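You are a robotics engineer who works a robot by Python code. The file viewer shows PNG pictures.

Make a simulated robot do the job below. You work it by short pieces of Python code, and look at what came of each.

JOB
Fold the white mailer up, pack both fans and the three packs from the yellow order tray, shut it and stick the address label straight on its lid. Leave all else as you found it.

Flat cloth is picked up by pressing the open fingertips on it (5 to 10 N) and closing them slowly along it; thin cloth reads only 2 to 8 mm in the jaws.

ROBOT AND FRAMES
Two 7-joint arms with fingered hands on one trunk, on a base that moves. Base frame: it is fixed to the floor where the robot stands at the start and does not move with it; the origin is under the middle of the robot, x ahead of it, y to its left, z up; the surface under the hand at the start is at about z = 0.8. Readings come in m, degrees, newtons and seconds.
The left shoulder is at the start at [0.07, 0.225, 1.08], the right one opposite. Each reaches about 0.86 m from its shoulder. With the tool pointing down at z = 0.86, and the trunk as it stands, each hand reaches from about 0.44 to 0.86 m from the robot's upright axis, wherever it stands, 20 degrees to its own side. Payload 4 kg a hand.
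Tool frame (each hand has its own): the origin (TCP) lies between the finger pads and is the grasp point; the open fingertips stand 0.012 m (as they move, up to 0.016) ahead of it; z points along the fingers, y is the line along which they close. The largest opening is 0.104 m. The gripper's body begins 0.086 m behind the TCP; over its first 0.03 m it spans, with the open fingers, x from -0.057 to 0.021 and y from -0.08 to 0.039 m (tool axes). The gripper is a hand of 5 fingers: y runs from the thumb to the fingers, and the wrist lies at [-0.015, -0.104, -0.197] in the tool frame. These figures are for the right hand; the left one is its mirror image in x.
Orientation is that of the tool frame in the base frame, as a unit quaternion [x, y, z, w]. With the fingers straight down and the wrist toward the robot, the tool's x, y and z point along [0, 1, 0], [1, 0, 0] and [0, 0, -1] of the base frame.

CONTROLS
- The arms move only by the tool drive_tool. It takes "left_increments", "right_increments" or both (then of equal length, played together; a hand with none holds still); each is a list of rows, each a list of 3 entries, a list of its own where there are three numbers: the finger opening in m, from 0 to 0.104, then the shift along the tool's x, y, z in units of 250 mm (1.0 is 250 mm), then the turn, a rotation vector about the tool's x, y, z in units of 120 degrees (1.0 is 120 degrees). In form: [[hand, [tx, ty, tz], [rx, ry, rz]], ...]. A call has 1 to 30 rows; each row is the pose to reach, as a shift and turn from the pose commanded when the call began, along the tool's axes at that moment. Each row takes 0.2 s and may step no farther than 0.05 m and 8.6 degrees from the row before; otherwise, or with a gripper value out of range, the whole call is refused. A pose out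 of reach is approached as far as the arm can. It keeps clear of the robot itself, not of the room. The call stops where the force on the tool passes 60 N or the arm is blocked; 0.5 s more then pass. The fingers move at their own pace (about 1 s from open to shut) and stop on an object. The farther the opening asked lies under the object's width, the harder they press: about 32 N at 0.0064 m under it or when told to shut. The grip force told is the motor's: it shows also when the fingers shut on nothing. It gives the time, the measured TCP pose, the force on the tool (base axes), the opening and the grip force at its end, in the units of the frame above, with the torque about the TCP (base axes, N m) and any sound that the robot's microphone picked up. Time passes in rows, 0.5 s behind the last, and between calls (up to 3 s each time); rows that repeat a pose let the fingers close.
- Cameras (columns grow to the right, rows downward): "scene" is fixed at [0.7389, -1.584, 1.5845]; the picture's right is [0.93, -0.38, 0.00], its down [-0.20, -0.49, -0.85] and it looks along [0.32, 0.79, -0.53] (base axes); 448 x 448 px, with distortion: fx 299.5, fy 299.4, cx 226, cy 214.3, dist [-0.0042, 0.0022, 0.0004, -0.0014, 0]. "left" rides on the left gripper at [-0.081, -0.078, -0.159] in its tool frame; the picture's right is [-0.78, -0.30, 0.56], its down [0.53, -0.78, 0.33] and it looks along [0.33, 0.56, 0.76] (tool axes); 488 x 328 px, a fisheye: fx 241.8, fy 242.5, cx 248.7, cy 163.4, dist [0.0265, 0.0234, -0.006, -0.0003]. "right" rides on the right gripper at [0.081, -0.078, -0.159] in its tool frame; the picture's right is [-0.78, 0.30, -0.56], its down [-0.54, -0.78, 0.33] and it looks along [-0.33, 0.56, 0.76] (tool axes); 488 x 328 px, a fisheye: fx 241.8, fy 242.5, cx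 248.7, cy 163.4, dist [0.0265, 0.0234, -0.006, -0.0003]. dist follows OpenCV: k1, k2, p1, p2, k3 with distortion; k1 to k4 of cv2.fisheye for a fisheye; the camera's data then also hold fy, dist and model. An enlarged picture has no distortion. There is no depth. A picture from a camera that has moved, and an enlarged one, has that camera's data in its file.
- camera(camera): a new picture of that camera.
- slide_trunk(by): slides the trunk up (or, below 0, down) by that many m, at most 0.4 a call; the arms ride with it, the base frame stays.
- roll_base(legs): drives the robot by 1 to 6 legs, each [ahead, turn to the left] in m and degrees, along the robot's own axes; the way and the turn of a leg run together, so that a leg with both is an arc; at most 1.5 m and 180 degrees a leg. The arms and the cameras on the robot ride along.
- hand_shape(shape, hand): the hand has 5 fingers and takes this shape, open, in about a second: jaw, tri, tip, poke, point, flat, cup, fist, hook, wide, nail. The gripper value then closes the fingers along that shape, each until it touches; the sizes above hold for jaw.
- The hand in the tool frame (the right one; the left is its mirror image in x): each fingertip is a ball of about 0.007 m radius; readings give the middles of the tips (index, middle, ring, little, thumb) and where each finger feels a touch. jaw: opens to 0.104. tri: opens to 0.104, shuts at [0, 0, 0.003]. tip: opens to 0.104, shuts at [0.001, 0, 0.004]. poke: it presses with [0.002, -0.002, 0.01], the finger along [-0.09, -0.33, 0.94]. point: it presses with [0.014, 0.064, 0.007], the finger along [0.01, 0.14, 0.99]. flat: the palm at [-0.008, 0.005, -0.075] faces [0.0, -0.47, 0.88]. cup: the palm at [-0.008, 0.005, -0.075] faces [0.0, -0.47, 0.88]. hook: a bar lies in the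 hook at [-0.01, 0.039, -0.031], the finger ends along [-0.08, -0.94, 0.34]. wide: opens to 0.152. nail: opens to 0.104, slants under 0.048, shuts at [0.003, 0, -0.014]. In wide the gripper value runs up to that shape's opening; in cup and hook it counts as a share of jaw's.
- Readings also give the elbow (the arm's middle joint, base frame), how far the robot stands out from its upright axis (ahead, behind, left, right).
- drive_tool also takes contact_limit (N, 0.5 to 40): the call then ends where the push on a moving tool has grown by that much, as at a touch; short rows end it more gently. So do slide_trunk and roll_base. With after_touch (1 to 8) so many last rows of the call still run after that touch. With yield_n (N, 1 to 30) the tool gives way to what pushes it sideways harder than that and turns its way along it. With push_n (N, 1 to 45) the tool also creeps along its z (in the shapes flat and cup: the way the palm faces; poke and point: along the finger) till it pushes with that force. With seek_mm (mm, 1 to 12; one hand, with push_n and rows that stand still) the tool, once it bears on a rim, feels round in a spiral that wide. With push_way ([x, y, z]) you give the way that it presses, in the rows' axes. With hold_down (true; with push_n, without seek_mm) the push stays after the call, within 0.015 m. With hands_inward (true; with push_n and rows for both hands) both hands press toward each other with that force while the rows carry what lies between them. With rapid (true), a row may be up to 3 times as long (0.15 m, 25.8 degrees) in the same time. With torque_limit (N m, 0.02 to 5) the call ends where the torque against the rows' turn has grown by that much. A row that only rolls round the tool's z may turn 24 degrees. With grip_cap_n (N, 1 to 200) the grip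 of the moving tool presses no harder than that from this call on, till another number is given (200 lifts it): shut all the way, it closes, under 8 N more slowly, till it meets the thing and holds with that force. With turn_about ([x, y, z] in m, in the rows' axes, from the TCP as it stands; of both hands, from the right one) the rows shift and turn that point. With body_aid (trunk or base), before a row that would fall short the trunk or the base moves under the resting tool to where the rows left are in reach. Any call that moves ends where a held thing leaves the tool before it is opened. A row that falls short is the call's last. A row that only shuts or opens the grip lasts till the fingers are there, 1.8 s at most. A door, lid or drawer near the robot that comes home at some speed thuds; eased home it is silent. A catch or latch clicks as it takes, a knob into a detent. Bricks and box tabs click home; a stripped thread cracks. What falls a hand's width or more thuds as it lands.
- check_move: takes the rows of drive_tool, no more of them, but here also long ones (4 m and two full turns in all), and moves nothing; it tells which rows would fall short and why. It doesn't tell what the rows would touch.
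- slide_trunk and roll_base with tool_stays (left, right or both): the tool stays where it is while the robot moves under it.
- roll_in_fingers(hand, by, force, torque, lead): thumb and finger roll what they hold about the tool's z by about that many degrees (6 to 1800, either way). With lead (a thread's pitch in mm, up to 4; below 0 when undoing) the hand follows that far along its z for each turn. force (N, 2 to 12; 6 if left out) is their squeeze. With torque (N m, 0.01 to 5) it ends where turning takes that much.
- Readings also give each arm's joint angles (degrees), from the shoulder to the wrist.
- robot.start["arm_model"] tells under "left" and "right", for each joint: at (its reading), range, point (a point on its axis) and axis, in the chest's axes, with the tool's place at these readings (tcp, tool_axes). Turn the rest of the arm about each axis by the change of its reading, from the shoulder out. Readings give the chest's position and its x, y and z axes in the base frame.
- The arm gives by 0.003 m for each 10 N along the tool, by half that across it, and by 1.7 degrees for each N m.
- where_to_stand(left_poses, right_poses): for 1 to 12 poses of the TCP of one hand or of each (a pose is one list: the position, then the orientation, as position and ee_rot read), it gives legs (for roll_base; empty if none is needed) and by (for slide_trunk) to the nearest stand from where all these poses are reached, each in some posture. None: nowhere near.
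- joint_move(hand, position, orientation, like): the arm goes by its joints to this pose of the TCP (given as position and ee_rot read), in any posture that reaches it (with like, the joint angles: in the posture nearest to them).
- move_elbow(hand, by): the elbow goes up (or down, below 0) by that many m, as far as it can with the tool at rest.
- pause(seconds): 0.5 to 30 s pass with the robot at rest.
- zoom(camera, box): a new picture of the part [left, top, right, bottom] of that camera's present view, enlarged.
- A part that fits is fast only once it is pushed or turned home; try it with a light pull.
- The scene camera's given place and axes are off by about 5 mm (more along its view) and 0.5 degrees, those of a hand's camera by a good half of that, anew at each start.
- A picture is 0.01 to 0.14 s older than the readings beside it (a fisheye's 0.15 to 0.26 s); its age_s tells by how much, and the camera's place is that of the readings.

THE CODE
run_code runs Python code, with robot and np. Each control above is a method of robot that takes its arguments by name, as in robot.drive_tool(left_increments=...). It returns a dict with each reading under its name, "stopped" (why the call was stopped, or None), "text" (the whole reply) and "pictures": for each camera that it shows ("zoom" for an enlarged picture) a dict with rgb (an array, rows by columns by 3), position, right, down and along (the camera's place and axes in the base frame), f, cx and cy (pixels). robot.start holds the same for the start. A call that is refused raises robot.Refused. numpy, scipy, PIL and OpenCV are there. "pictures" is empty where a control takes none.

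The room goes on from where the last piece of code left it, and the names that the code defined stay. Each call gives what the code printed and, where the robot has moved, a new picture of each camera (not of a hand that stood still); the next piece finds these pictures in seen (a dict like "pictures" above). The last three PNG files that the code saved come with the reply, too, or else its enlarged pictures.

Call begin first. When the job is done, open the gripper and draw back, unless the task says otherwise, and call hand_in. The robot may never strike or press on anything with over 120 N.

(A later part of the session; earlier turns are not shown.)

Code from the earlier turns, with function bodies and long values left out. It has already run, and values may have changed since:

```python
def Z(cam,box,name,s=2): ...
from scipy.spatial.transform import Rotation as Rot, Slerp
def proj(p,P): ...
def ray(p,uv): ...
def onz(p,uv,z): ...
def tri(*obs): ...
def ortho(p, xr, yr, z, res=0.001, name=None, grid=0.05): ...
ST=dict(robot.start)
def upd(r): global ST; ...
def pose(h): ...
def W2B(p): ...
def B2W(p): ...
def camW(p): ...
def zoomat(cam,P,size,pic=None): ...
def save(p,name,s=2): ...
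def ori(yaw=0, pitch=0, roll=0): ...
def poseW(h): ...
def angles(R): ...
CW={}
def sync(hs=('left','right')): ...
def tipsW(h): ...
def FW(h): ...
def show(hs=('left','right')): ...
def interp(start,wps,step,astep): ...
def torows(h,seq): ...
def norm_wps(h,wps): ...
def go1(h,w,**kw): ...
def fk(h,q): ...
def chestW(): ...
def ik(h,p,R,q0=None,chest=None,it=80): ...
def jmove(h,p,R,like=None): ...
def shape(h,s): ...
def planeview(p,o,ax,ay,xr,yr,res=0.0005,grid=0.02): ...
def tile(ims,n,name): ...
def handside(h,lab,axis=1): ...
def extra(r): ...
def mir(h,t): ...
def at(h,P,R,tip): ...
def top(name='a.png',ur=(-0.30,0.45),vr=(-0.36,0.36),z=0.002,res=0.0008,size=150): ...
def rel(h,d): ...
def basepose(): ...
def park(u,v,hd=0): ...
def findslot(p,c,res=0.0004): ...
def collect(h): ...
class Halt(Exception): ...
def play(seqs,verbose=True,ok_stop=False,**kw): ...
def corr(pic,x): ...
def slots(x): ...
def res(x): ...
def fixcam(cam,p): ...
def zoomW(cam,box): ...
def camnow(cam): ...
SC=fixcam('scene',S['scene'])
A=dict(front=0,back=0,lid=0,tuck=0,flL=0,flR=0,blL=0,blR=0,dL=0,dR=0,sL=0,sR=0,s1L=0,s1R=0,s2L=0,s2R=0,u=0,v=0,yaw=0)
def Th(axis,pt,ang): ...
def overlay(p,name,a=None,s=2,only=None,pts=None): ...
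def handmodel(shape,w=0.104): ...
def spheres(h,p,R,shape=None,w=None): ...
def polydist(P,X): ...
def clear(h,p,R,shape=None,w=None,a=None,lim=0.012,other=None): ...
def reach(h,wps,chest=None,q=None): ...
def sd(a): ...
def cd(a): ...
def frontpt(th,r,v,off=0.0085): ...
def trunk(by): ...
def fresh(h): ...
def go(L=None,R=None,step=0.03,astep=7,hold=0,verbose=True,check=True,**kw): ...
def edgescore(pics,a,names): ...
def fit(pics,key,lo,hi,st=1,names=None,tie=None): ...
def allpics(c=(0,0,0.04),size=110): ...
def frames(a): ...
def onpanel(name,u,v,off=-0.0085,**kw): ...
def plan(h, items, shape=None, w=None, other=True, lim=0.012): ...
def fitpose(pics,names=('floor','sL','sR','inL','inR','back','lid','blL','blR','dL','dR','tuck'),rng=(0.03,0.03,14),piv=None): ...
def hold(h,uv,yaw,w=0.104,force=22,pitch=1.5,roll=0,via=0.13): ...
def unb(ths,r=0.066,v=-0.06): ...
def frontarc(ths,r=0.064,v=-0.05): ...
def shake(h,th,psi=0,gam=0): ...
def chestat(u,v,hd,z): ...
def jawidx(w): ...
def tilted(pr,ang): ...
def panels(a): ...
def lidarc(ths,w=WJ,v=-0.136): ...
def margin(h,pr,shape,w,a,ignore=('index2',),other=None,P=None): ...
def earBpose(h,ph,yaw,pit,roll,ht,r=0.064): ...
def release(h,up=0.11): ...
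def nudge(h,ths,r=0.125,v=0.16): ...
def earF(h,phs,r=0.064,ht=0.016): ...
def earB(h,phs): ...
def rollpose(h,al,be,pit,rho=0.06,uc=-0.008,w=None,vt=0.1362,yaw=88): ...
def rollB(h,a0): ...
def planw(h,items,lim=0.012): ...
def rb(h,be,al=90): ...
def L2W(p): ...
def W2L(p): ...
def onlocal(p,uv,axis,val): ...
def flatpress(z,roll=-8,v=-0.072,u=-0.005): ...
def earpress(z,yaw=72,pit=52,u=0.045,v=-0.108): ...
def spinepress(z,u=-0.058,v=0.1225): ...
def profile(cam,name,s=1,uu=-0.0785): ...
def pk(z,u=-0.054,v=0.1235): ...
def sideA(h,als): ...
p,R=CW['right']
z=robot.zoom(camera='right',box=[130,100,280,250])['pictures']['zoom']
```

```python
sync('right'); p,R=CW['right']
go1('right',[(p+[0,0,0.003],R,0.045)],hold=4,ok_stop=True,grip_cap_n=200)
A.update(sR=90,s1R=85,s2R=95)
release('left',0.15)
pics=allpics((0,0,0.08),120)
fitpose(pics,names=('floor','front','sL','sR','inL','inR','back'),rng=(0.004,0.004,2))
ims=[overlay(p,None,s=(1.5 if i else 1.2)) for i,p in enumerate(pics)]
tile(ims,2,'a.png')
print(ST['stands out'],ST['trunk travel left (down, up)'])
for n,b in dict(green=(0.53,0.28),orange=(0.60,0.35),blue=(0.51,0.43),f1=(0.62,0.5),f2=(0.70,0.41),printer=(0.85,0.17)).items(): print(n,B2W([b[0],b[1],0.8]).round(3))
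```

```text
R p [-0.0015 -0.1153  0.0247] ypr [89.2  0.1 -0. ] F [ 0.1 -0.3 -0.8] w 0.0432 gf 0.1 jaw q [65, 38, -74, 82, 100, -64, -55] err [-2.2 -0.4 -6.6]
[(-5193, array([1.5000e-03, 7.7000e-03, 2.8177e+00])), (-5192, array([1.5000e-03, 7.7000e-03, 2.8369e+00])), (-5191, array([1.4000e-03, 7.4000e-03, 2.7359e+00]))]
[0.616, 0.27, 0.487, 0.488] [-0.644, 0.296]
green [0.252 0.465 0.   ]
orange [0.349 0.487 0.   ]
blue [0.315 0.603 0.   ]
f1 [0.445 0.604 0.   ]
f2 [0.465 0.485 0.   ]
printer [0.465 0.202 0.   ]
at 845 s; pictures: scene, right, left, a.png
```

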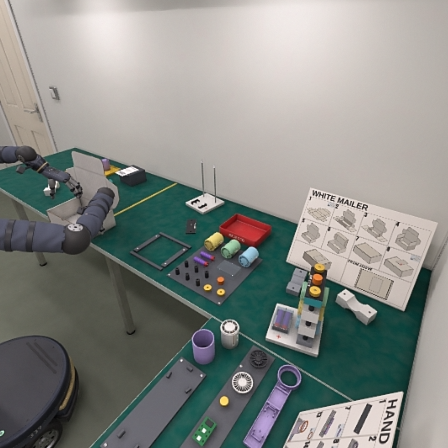

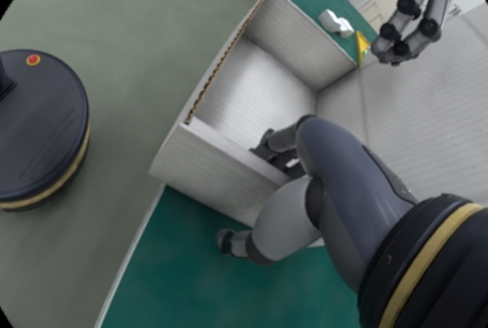

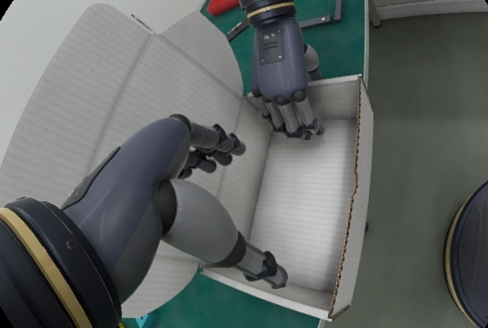

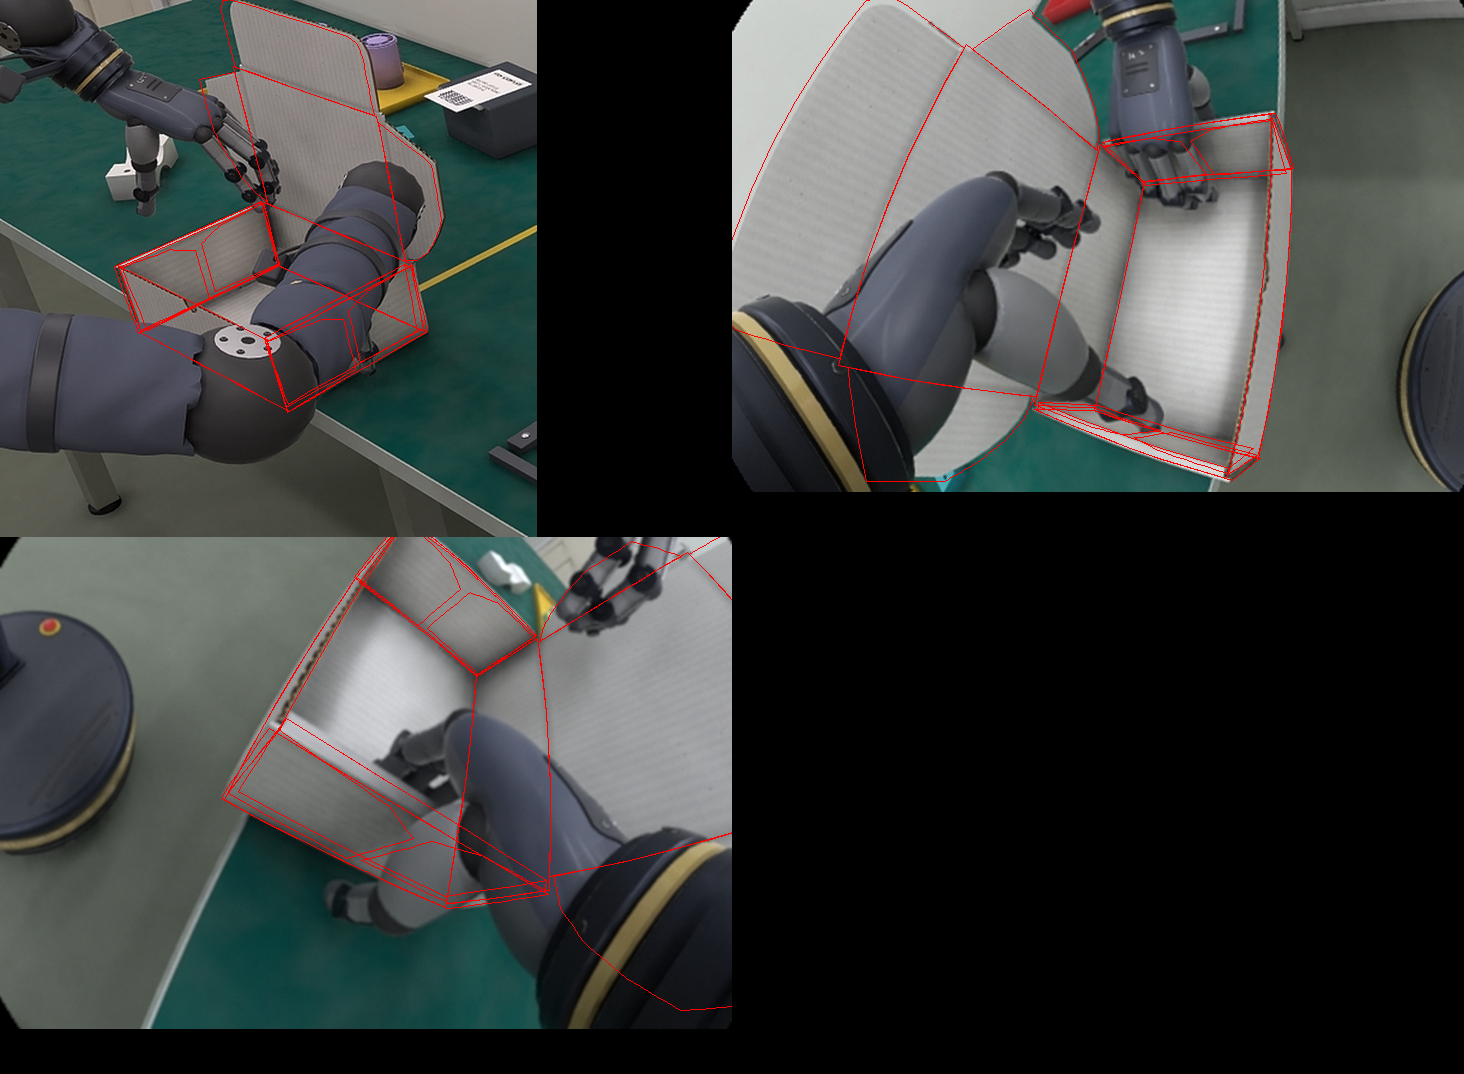

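```python
go1('left',[([-0.09,0.25,0.17],ori(-30,5),0.06)],verbose=False)
sync('right')
P=L2W([0,-0.1228,0.03]) if 'L2W' in globals() else None
print(P)
R=ori(88+A['yaw'],0)
tgt=[(P+[d,0,0],R) for d in (0,0.03,0.065)]
print(reach('right',tgt))
go1('right',[(P,R)],step=0.005,hold=1)
go1('right',[(None,None,0.0)],hold=3,grip_cap_n=10,ok_stop=True)
sync('right'); p,R=CW['right']
go1('right',[(p+[0.066,0.004,0],Rot.from_euler('z',-2.8,degrees=True)*R)],step=0.008,hold=2,ok_stop=True)
go1('right',[(None,None,0.045)],hold=3,grip_cap_n=200,ok_stop=True)
sync('right'); go1('right',[rel('right',[0,0,0.10])],step=0.02)
go1('right',[([-0.03,-0.2,0.16],ori(40,0))],verbose=False,hold=1)
A.update(u=0.064,v=0.012,yaw=0)
pics=allpics((0.06,0,0.08),120)
fitpose(pics,names=('floor','front','sL','sR','inL','inR','back'),rng=(0.01,0.01,4))
ims=[overlay(p,None,s=(1.5 if i else 1.2)) for i,p in enumerate(pics)]
tile(ims,2,'a.png')
```

```text
[ 0.00750917 -0.11497707  0.03      ]
[([66, 37, -73, 80, 101, -66, -57], 0.0), ([68, 32, -73, 71, 103, -68, -61], 0.0), ([70, 26, -72, 58, 104, -71, -68], 0.0)]
R p [ 0.0052 -0.1135  0.0305] ypr [90.6 -0.3 -0. ] F [0.1 0.4 0. ] w 0.0431 gf 0.2 jaw q [66, 37, -73, 80, 101, -66, -56] err [-2.3  1.5  0.5]
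  touch right [[0.0062, 0.0043, 0.0047], [-0.0105, 0.0033, 0.0033], [-0.0279, 0.0022, 0.0012], [-0.0413, 0.0019, -0.0121], [0.0008, -0.0062, 0.0023]]
R p [ 0.0046 -0.1137  0.0302] ypr [91.  -0.3 -0.2] F [ 0.3 -0.4  0.1] w 0.0059 gf 10.0 jaw q [66, 37, -73, 80, 101, -66, -56] err [-2.9  1.3  0.2]
  touch right [[0.0065, 0.003, 0.0043], [-0.01, 0.0024, 0.0038], [-0.0281, 0.0014, 0.0002], [-0.044, 0.0018, -0.0123], [0.0008, -0.0053, 0.0033]]
R p [ 0.0713 -0.1101  0.0316] ypr [88.3 -0.1  0.1] F [-0.9 -0.   0.7] w 0.0054 gf 9.7 jaw q [70, 27, -73, 60, 104, -69, -64] err [ 0.7 -0.4  1.4]
R p [ 0.0715 -0.1098  0.0319] ypr [88. -0.  0.] F [-0.6  0.8  0.1] w 0.044 gf 0.2 jaw q [70, 27, -73, 60, 103, -69, -64] err [ 0.9 -0.1  1.7]
R p [ 0.0709 -0.1087  0.131 ] ypr [88. -0.  0.] F [ 0.2  0.1 -0.6] w 0.044 gf 0.0 jaw q [78, 29, -71, 65, 105, -76, -56] err [-0.7  1.  -0.9]
[(-7097, array([ 0.0834,  0.0112, -3.4598])), (-7092, array([ 0.0832,  0.0112, -3.4297])), (-7090, array([ 0.0834,  0.0111, -3.5284]))]
at 859 s; pictures: scene, right, left, a.png
```

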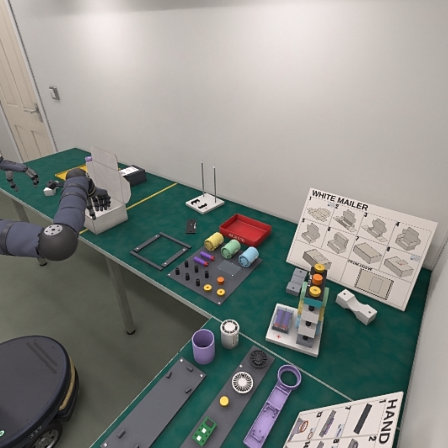

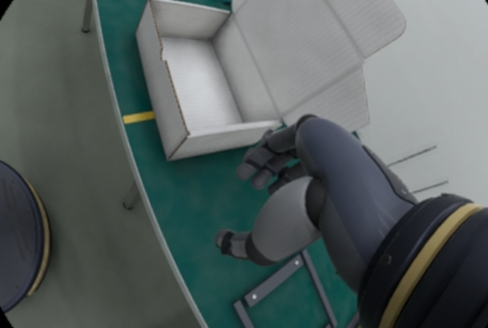

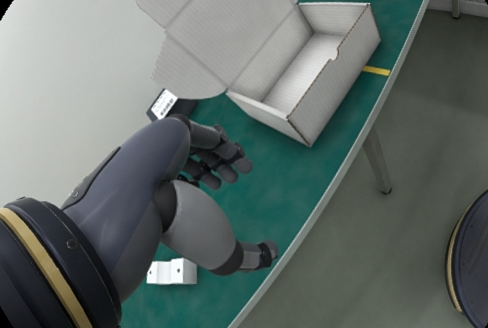

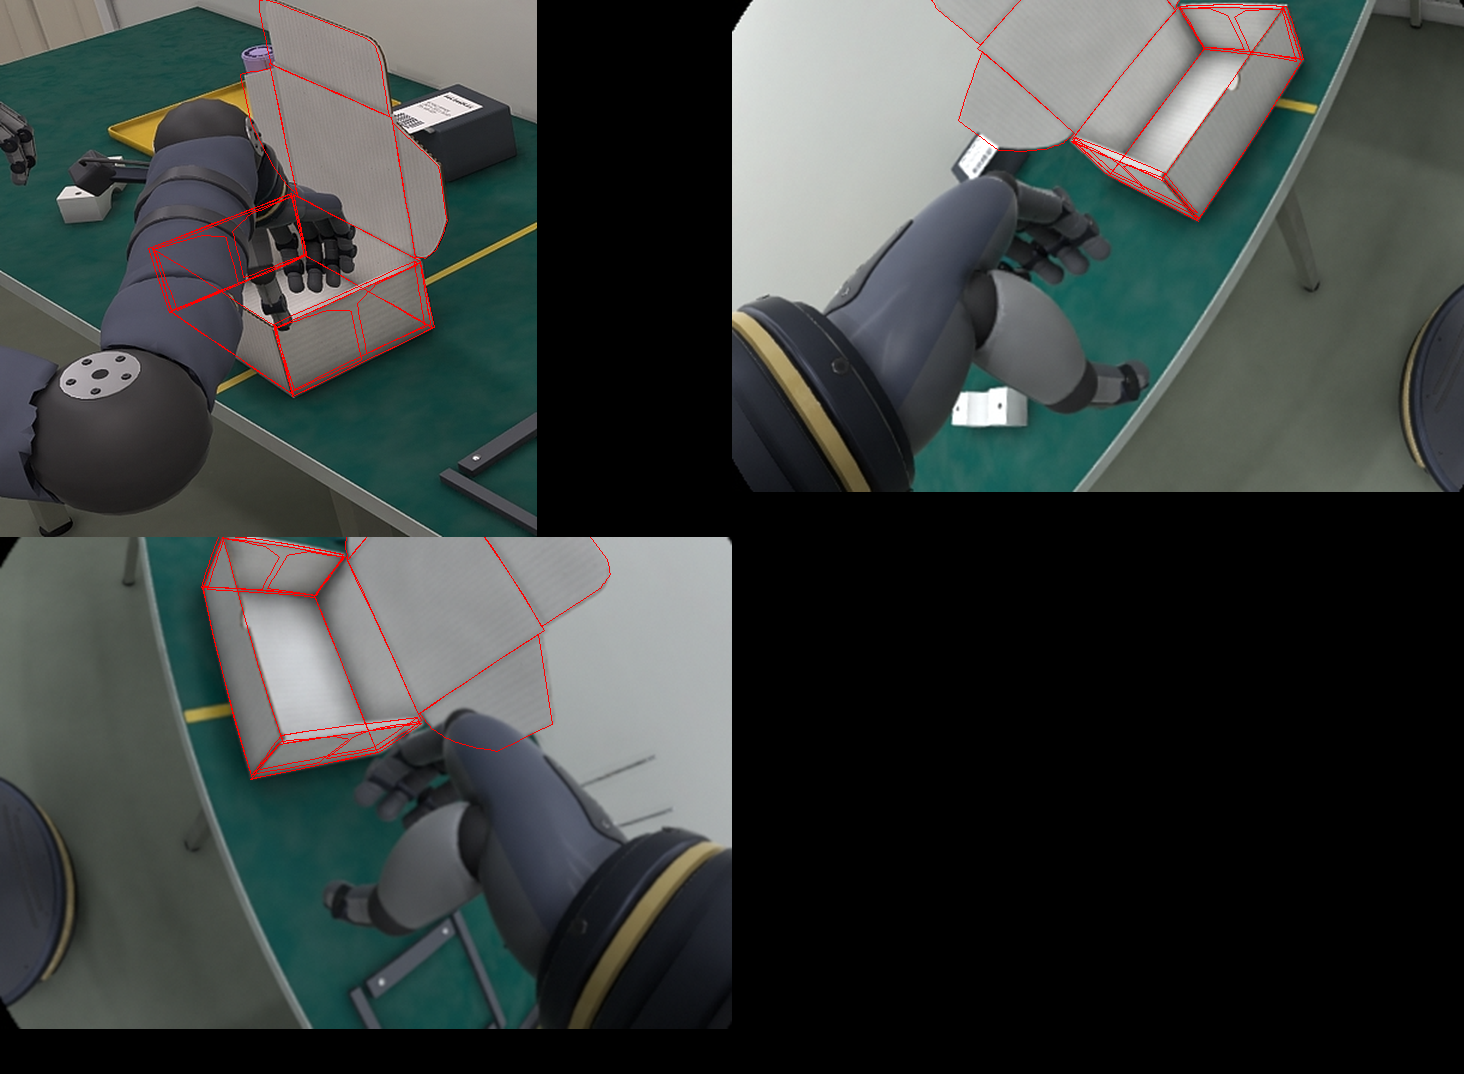

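```python
go(L=[([-0.06,0.25,0.17],ori(-10,5),0.104)],R=[([-0.07,-0.27,0.17],ori(20,5))],verbose=False)
trunk(0.2)
park(-0.43,0.40,0)
show(['left','right'])
```

```text
chest z 1.3487
[[0, np.float64(72.86328400391167)], [np.float64(0.42076904617604644), 0], [0, np.float64(-73.16328400391167)]]
(np.float64(-0.42983147269158123), np.float64(0.39845646982436994), np.float64(-1.8999999999999986))
L p [0.0719 0.6281 0.37  ] ypr [-12.3   4.9  -0.2] F [ 0.4 -0.1  0.1] w 0.1036 gf 0.1 jaw q [84, 72, -81, 129, 58, -65, 52] err [0. 0. 0.]
R p [0.0394 0.11   0.3698] ypr [17.7  5.  -0.1] F [ 0.5 -0.3  0.4] w 0.0441 gf 0.1 jaw q [77, 79, -74, 128, 68, -58, 35] err [0. 0. 0.]
at 872 s; pictures: scene, right, left
```

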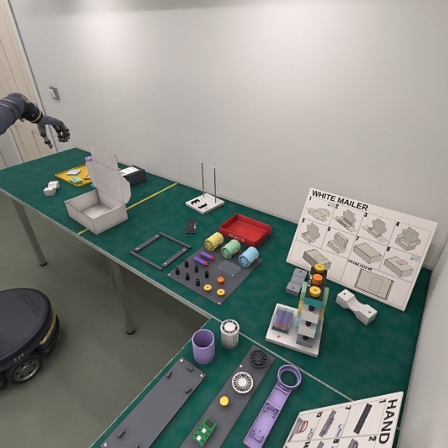

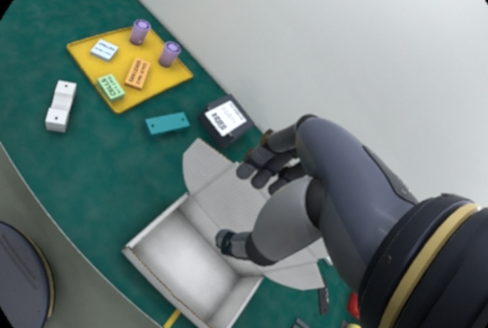

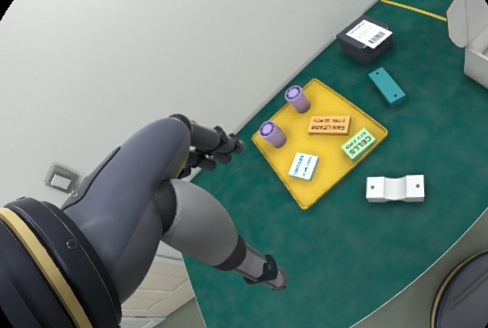

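```python
c=[0.36,0.53,0.02]
zl=zoomat('left',c,140); zr=zoomat('right',c,140); zs=zoomat('scene',c,56,SC)
save(zl,'a.png',2); save(zr,'b.png',2); save(zs,'c.png',2)
print(zl['rgb'].shape,zs['rgb'].shape)
```

```text
(488, 488, 3) (448, 448, 3)
at 872 s; pictures: a.png, b.png, c.png
```

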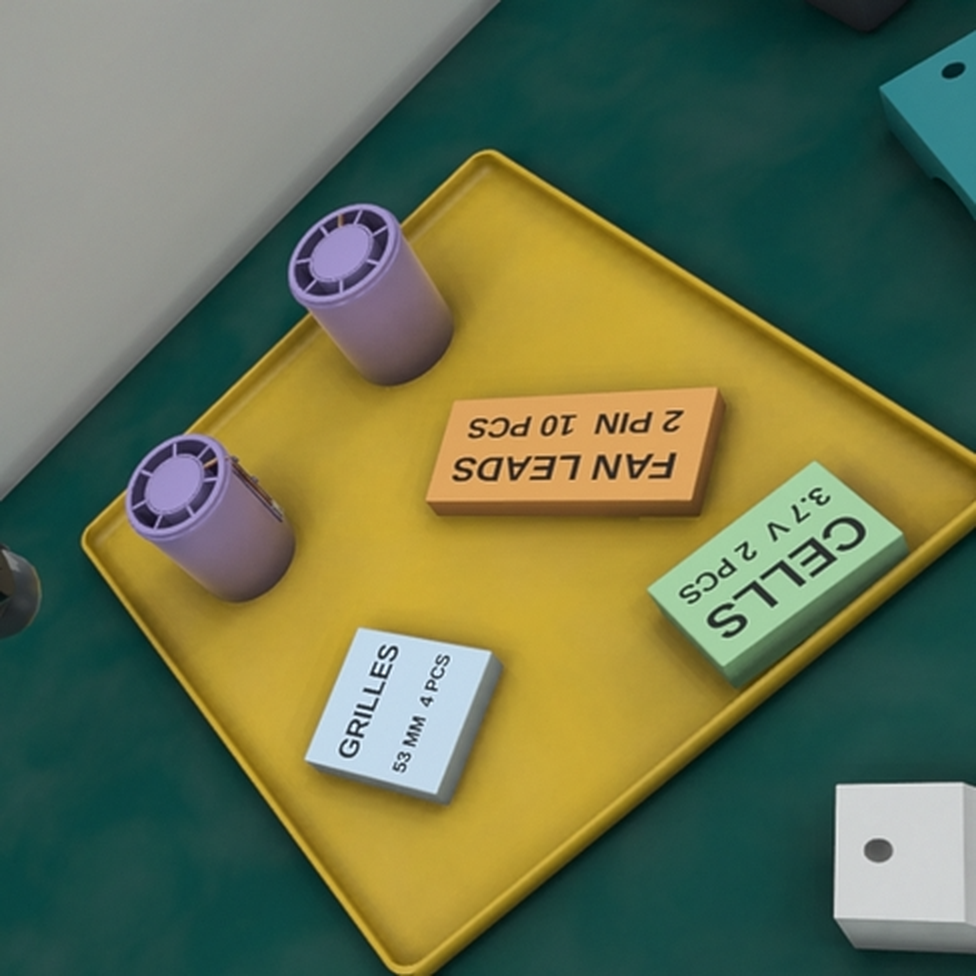

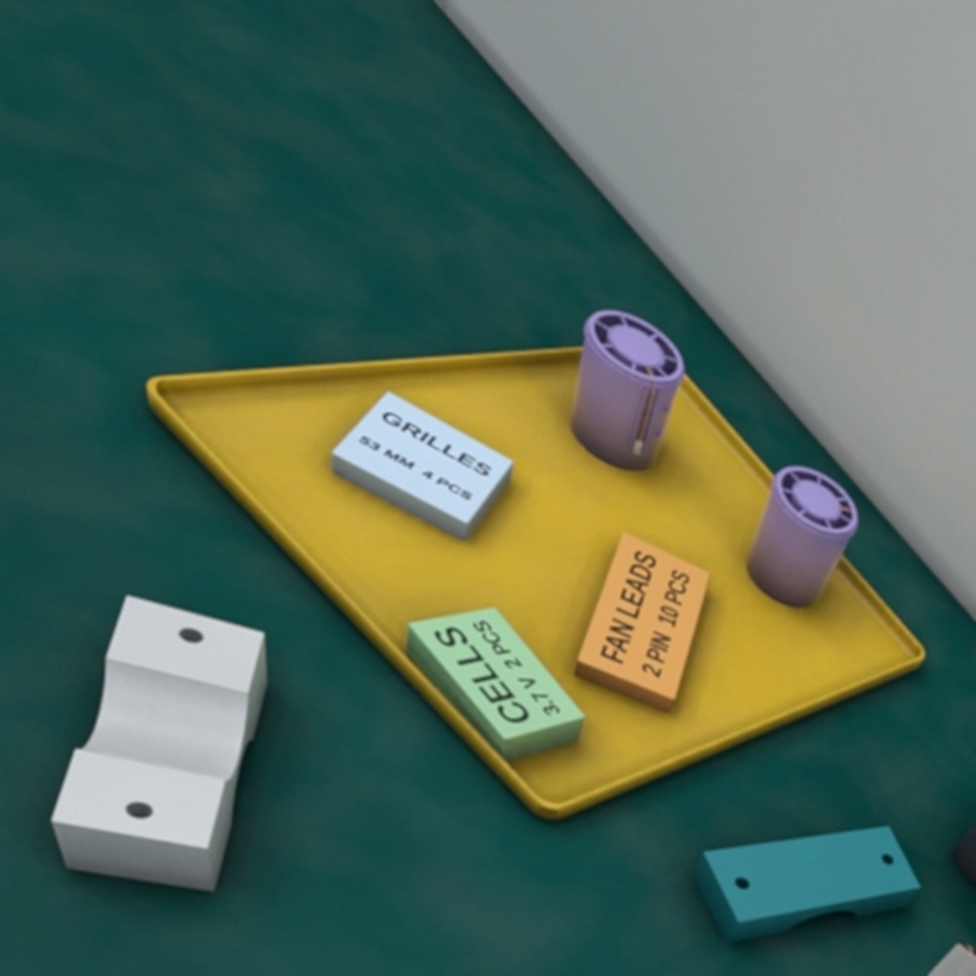

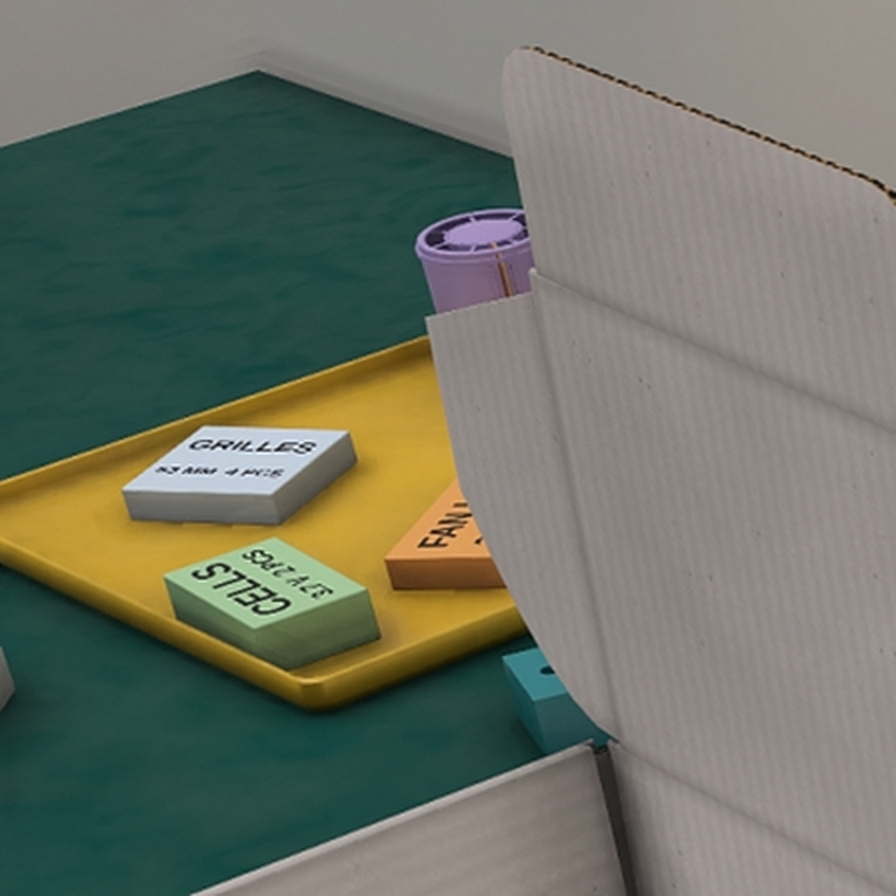

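```python
def T(l=None,r=None,s=None):
    o=[(p,(np.array(x,float)+0.5)/2-0.5) for p,x in((zl,l),(zr,r),(zs,s)) if x is not None]
    X,e=tri(*o); return X,e
G={}
G['blue']=[T((359,628),(390,392),None) if False else None]
pts={
'blue':[((305,759),(389,392),(202,425)),((359,628),(513,461),(348,430)),((491,651),(471,523),(275,496)),((441,787),(333,452),(122,490))],
'green':[((649,589),(496,608),(276,537)),((814,461),(585,716),(367,589)),((902,535),(508,741),(263,634)),((727,669),(408,622),(163,573))],
'orange':[((426,501),(623,533),None),((454,401),(710,571),None),((717,387),(674,697),None),((696,499),(578,661),(385,558))],
'f1':[((175,485),(634,345),(484,234))],'f2':[((342,255),(816,499),None)],
'tray':[((86,538),None,None),]}
for k,v in pts.items():
    if k=='tray': continue
    Xs=[T(*x) for x in v]; G[k]=np.array([x[0] for x in Xs]); print(k,[(x[0].round(4).tolist(),x[1]) for x in Xs])
    if len(v)==4:
        Q=G[k]; print('  sides',[round(np.linalg.norm(Q[i]-Q[(i+1)%4]),4) for i in range(4)],'c',Q.mean(0).round(4),'dirs',[round(np.degrees(np.arctan2(*(Q[(i+1)%4]-Q[i])[[1,0]])),1) for i in range(4)])
print('tray',T((490,153),(921,655)),T((402,968),(151,384)))
print('green bottom',T((905,553),(518,757),(291,668)), 'blue bottom',T((451,803),(334,469),(131,522)),'orange bottom',T((702,515),(577,675),(393,589)))
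for uv in[(86,538),(490,153),(402,968)]: print(onz(zl,np.array(uv)/2,0.012).round(3))
print(onz(zr,np.array((552,808))/2,0.012).round(3))
# fan diameter
for k,(a,b) in dict(f1=((128,515),(222,455)),f2=((291,282),(394,222))).items():
    z=G[k][0][2]; print(k,np.linalg.norm(onz(zl,np.array(a)/2,z)-onz(zl,np.array(b)/2,z)))
ortho(zl,(0.18,0.56),(0.36,0.72),G['f1'][0][2],res=0.0004,name='a.png')
```

```text
blue [([0.3173, 0.6348, 0.0135], [0.0016, 0.0036, 0.0025]), ([0.3484, 0.582, 0.0136], [0.0016, 0.0034, 0.0026]), ([0.2974, 0.5506, 0.012], [0.0013, 0.0024, 0.002]), ([0.2638, 0.6012, 0.0144], [0.001, 0.0021, 0.0012])]
  sides [np.float64(0.0613), np.float64(0.0599), np.float64(0.0607), np.float64(0.0631)] c [0.3067 0.5921 0.0134] dirs [np.float64(-59.5), np.float64(-148.4), np.float64(123.6), np.float64(32.1)]
green [([0.266, 0.4948, 0.0207], [0.0015, 0.0024, 0.0022]), ([0.2599, 0.4244, 0.0208], [0.0013, 0.0022, 0.002]), ([0.2186, 0.4275, 0.0175], [0.0014, 0.0017, 0.0021]), ([0.2221, 0.4988, 0.0211], [0.0019, 0.0017, 0.0024])]
  sides [np.float64(0.0707), np.float64(0.0416), np.float64(0.0715), np.float64(0.0441)] c [0.2417 0.4614 0.02  ] dirs [np.float64(-94.9), np.float64(175.7), np.float64(87.2), np.float64(-5.2)]
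orange [([0.378, 0.526, 0.0065], [0.0014, 0.0014]), ([0.4074, 0.4865, 0.0085], [0.0008, 0.0008]), ([0.3185, 0.42, 0.0098], [0.0005, 0.0005]), ([0.2857, 0.4577, 0.0142], [0.0015, 0.0025, 0.0027])]
  sides [np.float64(0.0493), np.float64(0.111), np.float64(0.0502), np.float64(0.115)] c [0.3474 0.4725 0.0097] dirs [np.float64(-53.3), np.float64(-143.2), np.float64(131.0), np.float64(36.5)]
f1 [([0.433, 0.5972, 0.067], [0.0012, 0.0035, 0.0025])]
f2 [([0.4668, 0.4776, 0.0625], [0.0011, 0.0011])]
tray (array([0.50914063, 0.38718665, 0.00349622]), [0.0011, 0.0011]) (array([0.22234279, 0.65901354, 0.00286577]), [0.0014, 0.0014])
green bottom (array([0.22378258, 0.42645684, 0.00111348]), [0.0037, 0.0018, 0.003]) blue bottom (array([2.64886370e-01, 6.03364719e-01, 9.69070422e-05]), [0.0007, 0.0013, 0.0009]) orange bottom (array([0.28672036, 0.45808626, 0.00128986]), [0.0017, 0.0024, 0.0021])
[0.509 0.653 0.012]
[0.501 0.39  0.012]
[0.219 0.657 0.012]
[0.212 0.388 0.012]
f1 0.05007382401738789
f2 0.05081927482895255
at 872 s; pictures: a.png
```

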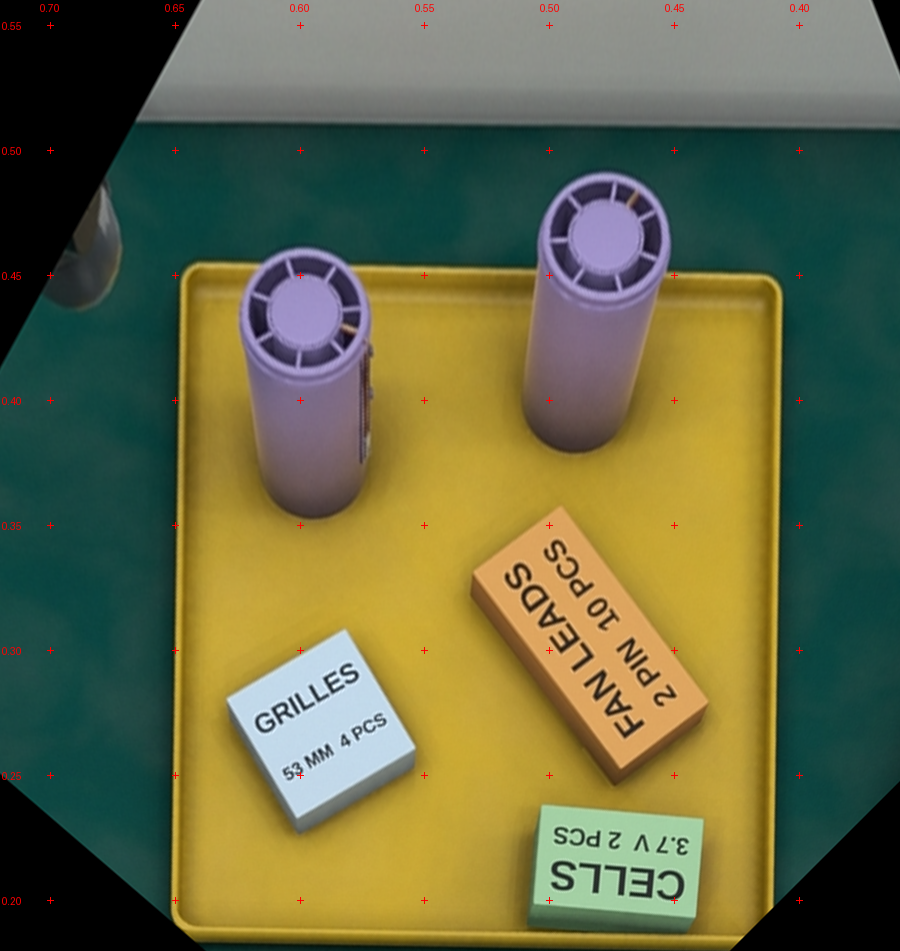

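```python
y0=A['yaw']
picks=dict(orange=([0.347,0.4725,0.016],ori(-52,0)),green=([0.2417,0.4614,0.018],ori(-94,0)),blue=([0.3067,0.592,0.016],ori(-58,0)),f1=([0.43,0.597,0.055],ori(-20,15)),f2=([0.463,0.478,0.055],ori(-30,15)))
places=dict(orange=(L2W([0.008,-0.055,0.015]),ori(-90+y0,0)),green=(L2W([0.0,0.005,0.017]),ori(y0,0)),blue=(L2W([0.008,-0.055,0.03]),ori(-90+y0,0)),f1=(L2W([0.042,0.06,0.055]),ori(-70,15)),f2=(L2W([-0.02,0.06,0.055]),ori(-70,15)))
for k,w in dict(orange=0.065,green=0.085,blue=0.075,f1=0.066,f2=0.066).items(): print(k,clear('left',*places[k],'jaw',w))
q0=[60,40,-70,90,90,-60,-20]
for b in [(-0.36,0.36,0,1.15),(-0.36,0.36,-10,1.15),(-0.33,0.33,-10,1.15),(-0.36,0.3,-10,1.15),(-0.33,0.4,-15,1.15)]:
    ch=chestat(*b); print(b)
    for nm,D in(('pick',picks),('place',places)):
        print('  ',nm,[(k,*[(q[3],q[4],q[5],e) for q,e in reach('left',[x],ch,q0)]) for k,x in D.items()])
```

```text
orange {'floor': ('middle2', 2), 'blR': ('middle0', 6), 'sR': ('middle0', 9), 'inR': ('middle0', 2), 'table': ('middle2', 4)}
green {'floor': ('middle2', 4), 'table': ('middle2', 6)}
blue {'blR': ('middle0', 4), 'sR': ('middle0', 7), 'spR': ('middle0', 5), 'inR': ('middle0', 0)}
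f1 {'back': ('ring1', -8), 'lid': ('palm', -11), 'dL': ('palm', 4), 'sL': ('thumb0', 11), 'spL': ('thumb0', 5), 'inL': ('thumb0', 5)}
f2 {'flL': ('thumb0', 12), 'sL': ('thumb0', 11), 'spL': ('thumb0', 5), 'inL': ('thumb0', 5)}
(-0.36, 0.36, 0, 1.15)
   pick [('orange', (48, 85, -54, 0.0)), ('green', (61, 100, -73, 0.0)), ('blue', (58, 95, -60, 0.0)), ('f1', (47, 72, -35, 0.0)), ('f2', (7, 90, -36, 0.002))]
   place [('orange', (47, 92, -38, 0.104)), ('green', (62, 18, -93, 0.135)), ('blue', (47, 92, -39, 0.108)), ('f1', (70, 53, -42, 0.0)), ('f2', (84, 41, -48, 0.0))]
(-0.36, 0.36, -10, 1.15)
   pick [('orange', (64, 84, -52, 0.0)), ('green', (75, 101, -69, 0.0)), ('blue', (70, 97, -56, 0.0)), ('f1', (63, 69, -34, 0.0)), ('f2', (46, 76, -36, 0.0))]
   place [('orange', (39, 95, -43, 0.03)), ('green', (59, 33, -87, 0.033)), ('blue', (40, 98, -43, 0.029)), ('f1', (82, 46, -45, 0.0)), ('f2', (94, 35, -52, 0.0))]
(-0.33, 0.33, -10, 1.15)
   pick [('orange', (74, 84, -51, 0.0)), ('green', (83, 103, -67, 0.0)), ('blue', (77, 100, -54, 0.0)), ('f1', (71, 69, -33, 0.0)), ('f2', (59, 73, -36, 0.0))]
   place [('orange', (49, 74, -53, 0.0)), ('green', (67, 28, -94, 0.001)), ('blue', (50, 74, -54, 0.0)), ('f1', (93, 41, -49, 0.0)), ('f2', (104, 31, -56, 0.0))]
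(-0.36, 0.3, -10, 1.15)
   pick [('orange', (63, 89, -54, 0.0)), ('green', (74, 105, -72, 0.0)), ('blue', (64, 103, -59, 0.0)), ('f1', (57, 81, -34, 0.0)), ('f2', (44, 84, -37, 0.0))]
   place [('orange', (52, 76, -54, 0.0)), ('green', (71, 17, -96, 0.0)), ('blue', (53, 76, -55, 0.0)), ('f1', (93, 47, -46, 0.0)), ('f2', (104, 36, -53, 0.0))]
(-0.33, 0.4, -15, 1.15)
   pick [('orange', (79, 77, -50, 0.0)), ('green', (88, 99, -63, 0.0)), ('blue', (86, 94, -49, 0.0)), ('f1', (80, 55, -35, 0.0)), ('f2', (66, 61, -36, 0.0))]
   place [('orange', (39, 90, -42, 0.03)), ('green', (59, 32, -89, 0.039)), ('blue', (39, 91, -43, 0.028)), ('f1', (84, 38, -48, 0.0)), ('f2', (94, 29, -56, 0.0))]
at 872 s; pictures: none, as the robot has not moved
```

```python
places=dict(orange=(L2W([0.008,-0.05,0.015]),ori(-90+y0,0)),green=(L2W([-0.04,0.04,0.017]),ori(-90+y0,0)),blue=(L2W([0.008,-0.05,0.03]),ori(y0,0)))
for k,w in dict(orange=0.062,green=0.083,blue=0.073).items(): print(k,clear('left',*places[k],'jaw',w))
for uv in [(0.018,0.011),(0.018,0.067)]:
  for yw in (0,-20,-40,-60):
    print(uv,yw,clear('left',L2W([*uv,0.055]),ori(yw+y0,5),'tri',0.066))
park(-0.36,0.27,-10)
ch=chestat(*basepose(),1.17)
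print([(k,*[(q,e) for q,e in reach('left',[x],ch,q0)]) for k,x in {**picks,**{k+'P':v for k,v in places.items()}}.items()])
show(['left','right'])
```

```text
orange {'floor': ('middle2', 2), 'inR': ('middle0', 8), 'table': ('middle2', 4)}
green {'floor': ('middle2', 4), 'table': ('middle2', 6)}
blue {}
(0.018, 0.011) 0 {'back': ('middle1', 10), 'lid': ('middle0', 9)}
(0.018, 0.011) -20 {'back': ('middle1', 9), 'lid': ('middle0', 8)}
(0.018, 0.011) -40 {}
(0.018, 0.011) -60 {'back': ('curl3_0', 10), 'lid': ('curl3_0', 7)}
(0.018, 0.067) 0 {'back': ('middle1', 10), 'lid': ('middle0', 9), 'blL': ('curl3_0', 8), 'sL': ('curl3_0', 7), 'spL': ('curl3_0', 3), 'inL': ('curl3_0', 3)}
(0.018, 0.067) -20 {'back': ('middle1', 9), 'lid': ('middle0', 8), 'sL': ('curl3_1', 12), 'spL': ('curl3_1', 7), 'inL': ('curl3_1', 7)}
(0.018, 0.067) -40 {'spL': ('curl3_1', 11), 'inL': ('curl3_1', 11)}
(0.018, 0.067) -60 {'back': ('curl3_0', 10), 'lid': ('curl3_0', 7), 'flL': ('thumb1', 12), 'spL': ('thumb1', 8), 'inL': ('thumb1', 7)}
[[0, np.float64(-59.57062397795107)], [np.float64(0.14621046206757682), 0], [0, np.float64(51.47062397795105)]]
(np.float64(-0.3571250376889543), np.float64(0.2730761511566907), np.float64(-9.3))
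[('orange', ([60, 44, -64, 60, 92, -53, -39], 0.0)), ('green', ([57, 49, -63, 71, 106, -72, -75], 0.0)), ('blue', ([56, 56, -60, 59, 106, -59, -61], 0.0)), ('f1', ([59, 49, -58, 52, 87, -33, -22], 0.0)), ('f2', ([64, 33, -58, 40, 89, -37, -33], 0.0)), ('orangeP', ([64, -10, -81, 59, 74, -53, -21], 0.0)), ('greenP', ([61, 9, -83, 90, 66, -55, -7], 0.0)), ('blueP', ([66, -23, -90, 62, 29, -88, 92], 0.002))]
L p [0.1661 0.4362 0.3704] ypr [-19.5   4.9  -0.2] F [-1.3  0.6 -0.2] w 0.1036 gf 0.1 jaw q [84, 72, -81, 129, 58, -65, 52] err [0. 0. 0.]
R p [ 0.0679 -0.0725  0.3696] ypr [10.7  5.1 -0. ] F [-0.2  0.6  0.1] w 0.0441 gf 0.0 jaw q [77, 79, -74, 128, 68, -58, 35] err [0. 0. 0.]
at 879 s; pictures: scene, right, left
```

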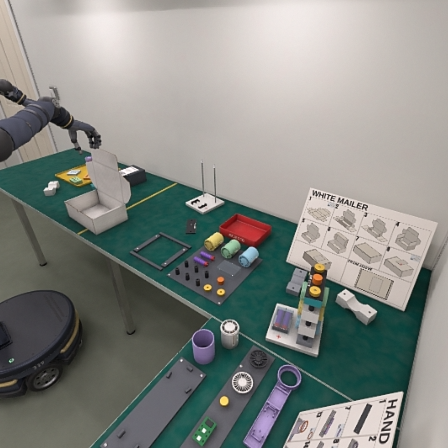

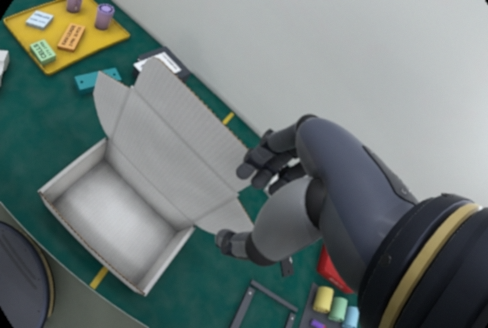

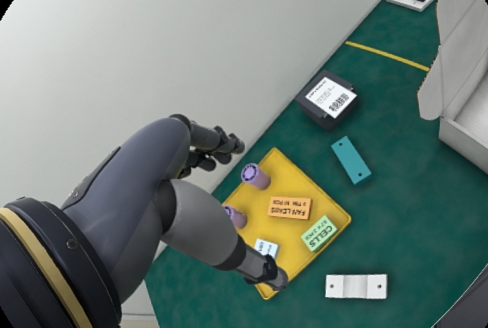

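```python
go1('right',[([-0.02,-0.27,0.37],ori(20,5))],verbose=False)
trunk(-0.17)
go1('left',[([0.30,0.53,0.15],ori(-52,0),0.08)],hold=2)
zl=zoomat('left',[0.35,0.5,0.01],260); save(zl,'a.png',2)
pl=camnow('left')
ortho(zl,(0.19,0.52),(0.38,0.68),0.017,res=0.0003,name='b.png')
```

```text
chest z 1.1787
L p [0.3    0.5308 0.1501] ypr [-51.8  -0.1   0.1] F [-0.4  0.6 -0.6] w 0.079 gf 0.0 jaw q [79, 62, -79, 78, 104, -58, -33] err [0.  0.8 0.1]
at 887 s; pictures: scene, right, left, a.png, b.png
```

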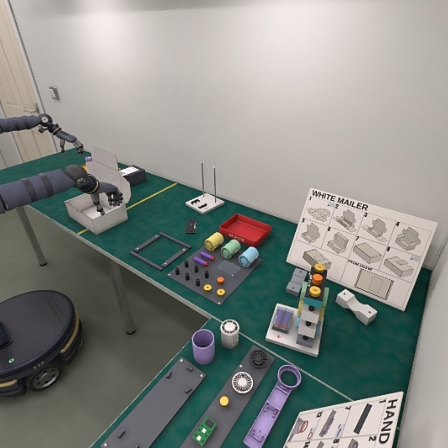

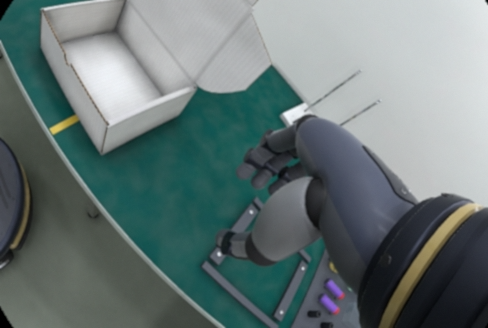

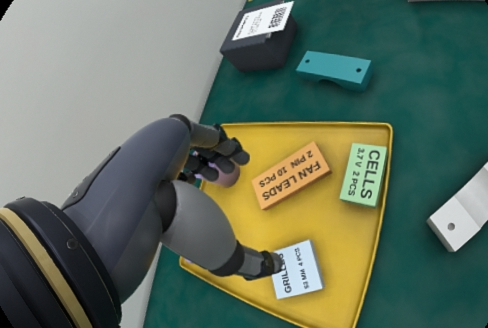

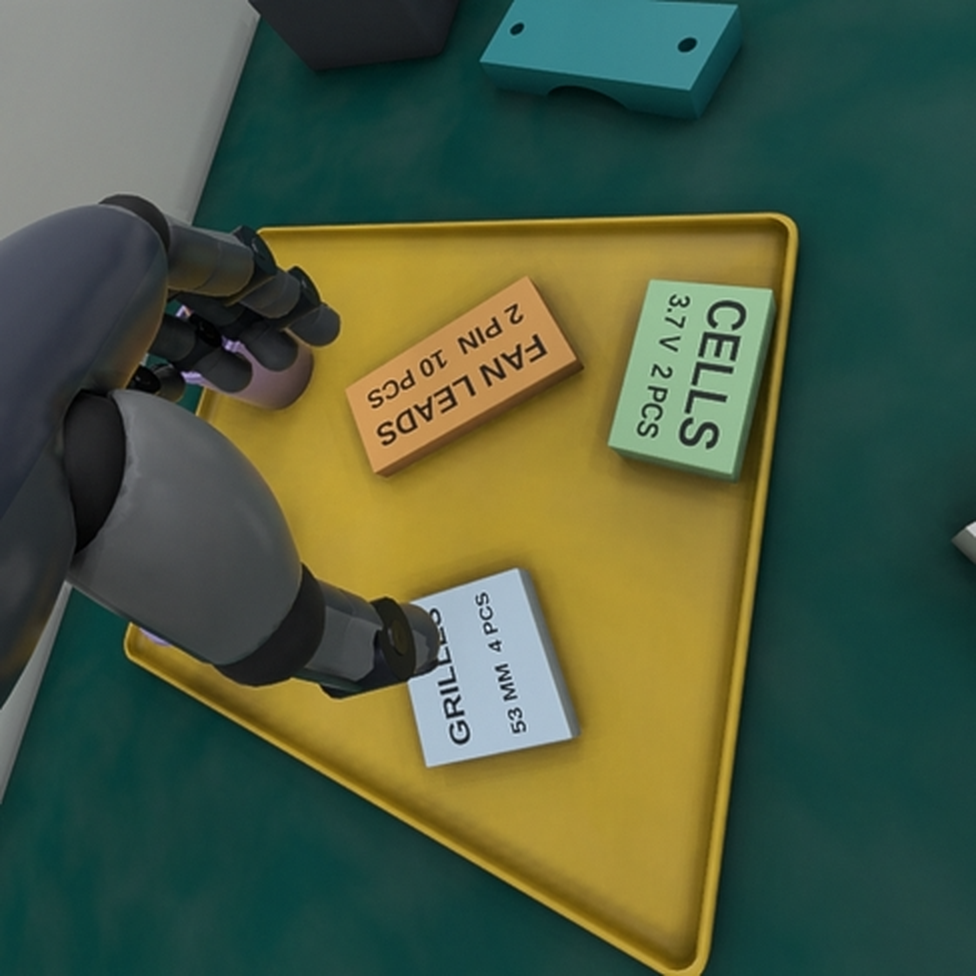

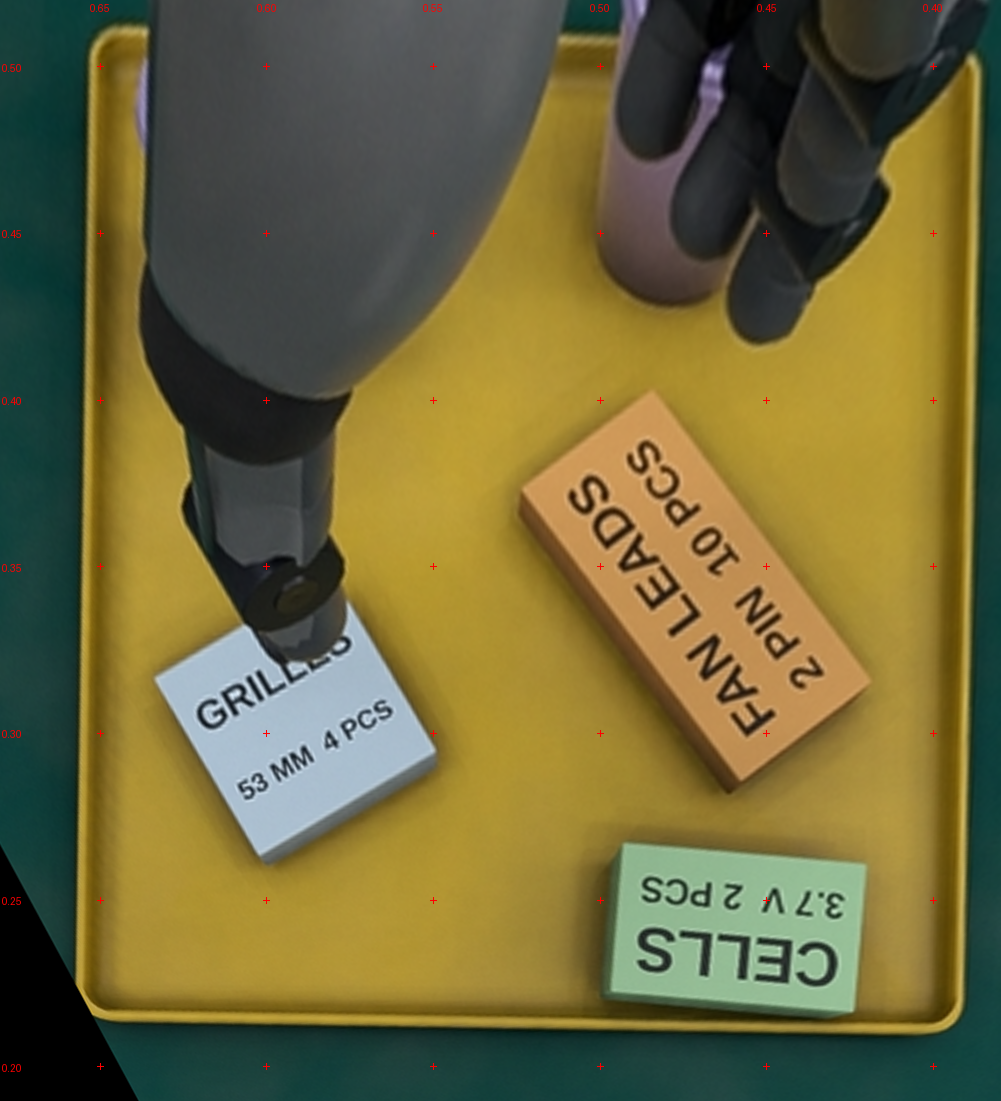

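```python
def pick(h,c,yaw,w,z,cap=12,dx=0.005,pitch=0,via=0.09,touch=True):
    R=ori(yaw,pitch); P=np.array([c[0],c[1],0.])-R.apply(mir(h,[dx,0,0])); P[2]=0
    go1(h,[(P+[0,0,via],R,w)],hold=1,verbose=False,grip_cap_n=200); sync(h)
    go1(h,[(P+[0,0,z+0.014],R)],step=0.02,hold=1,verbose=False); sync(h)
    r=go1(h,[(P+[0,0,z],R)],step=0.003,hold=1,contact_limit=4)
    return r
print(mir('left',[0.005,0,0]))
pick('left',(0.344,0.471),-53.6,0.068,0.016)
print(tipsW('left').round(4))
```

```text
[0.005 0.    0.   ]
L p [0.3374 0.4662 0.0162] ypr [-53.6  -0.2  -0.1] F [1.3 0.5 0. ] w 0.0678 gf 0.0 jaw q [68, 45, -80, 60, 103, -47, -42] err [-2.5 -1.9  0.2]
[[0.3561 0.4294 0.0122]
 [0.3708 0.4397 0.0115]
 [0.3831 0.4492 0.0158]
 [0.3943 0.4588 0.0285]
 [0.3136 0.4988 0.014 ]]
at 891 s; pictures: scene, left
```

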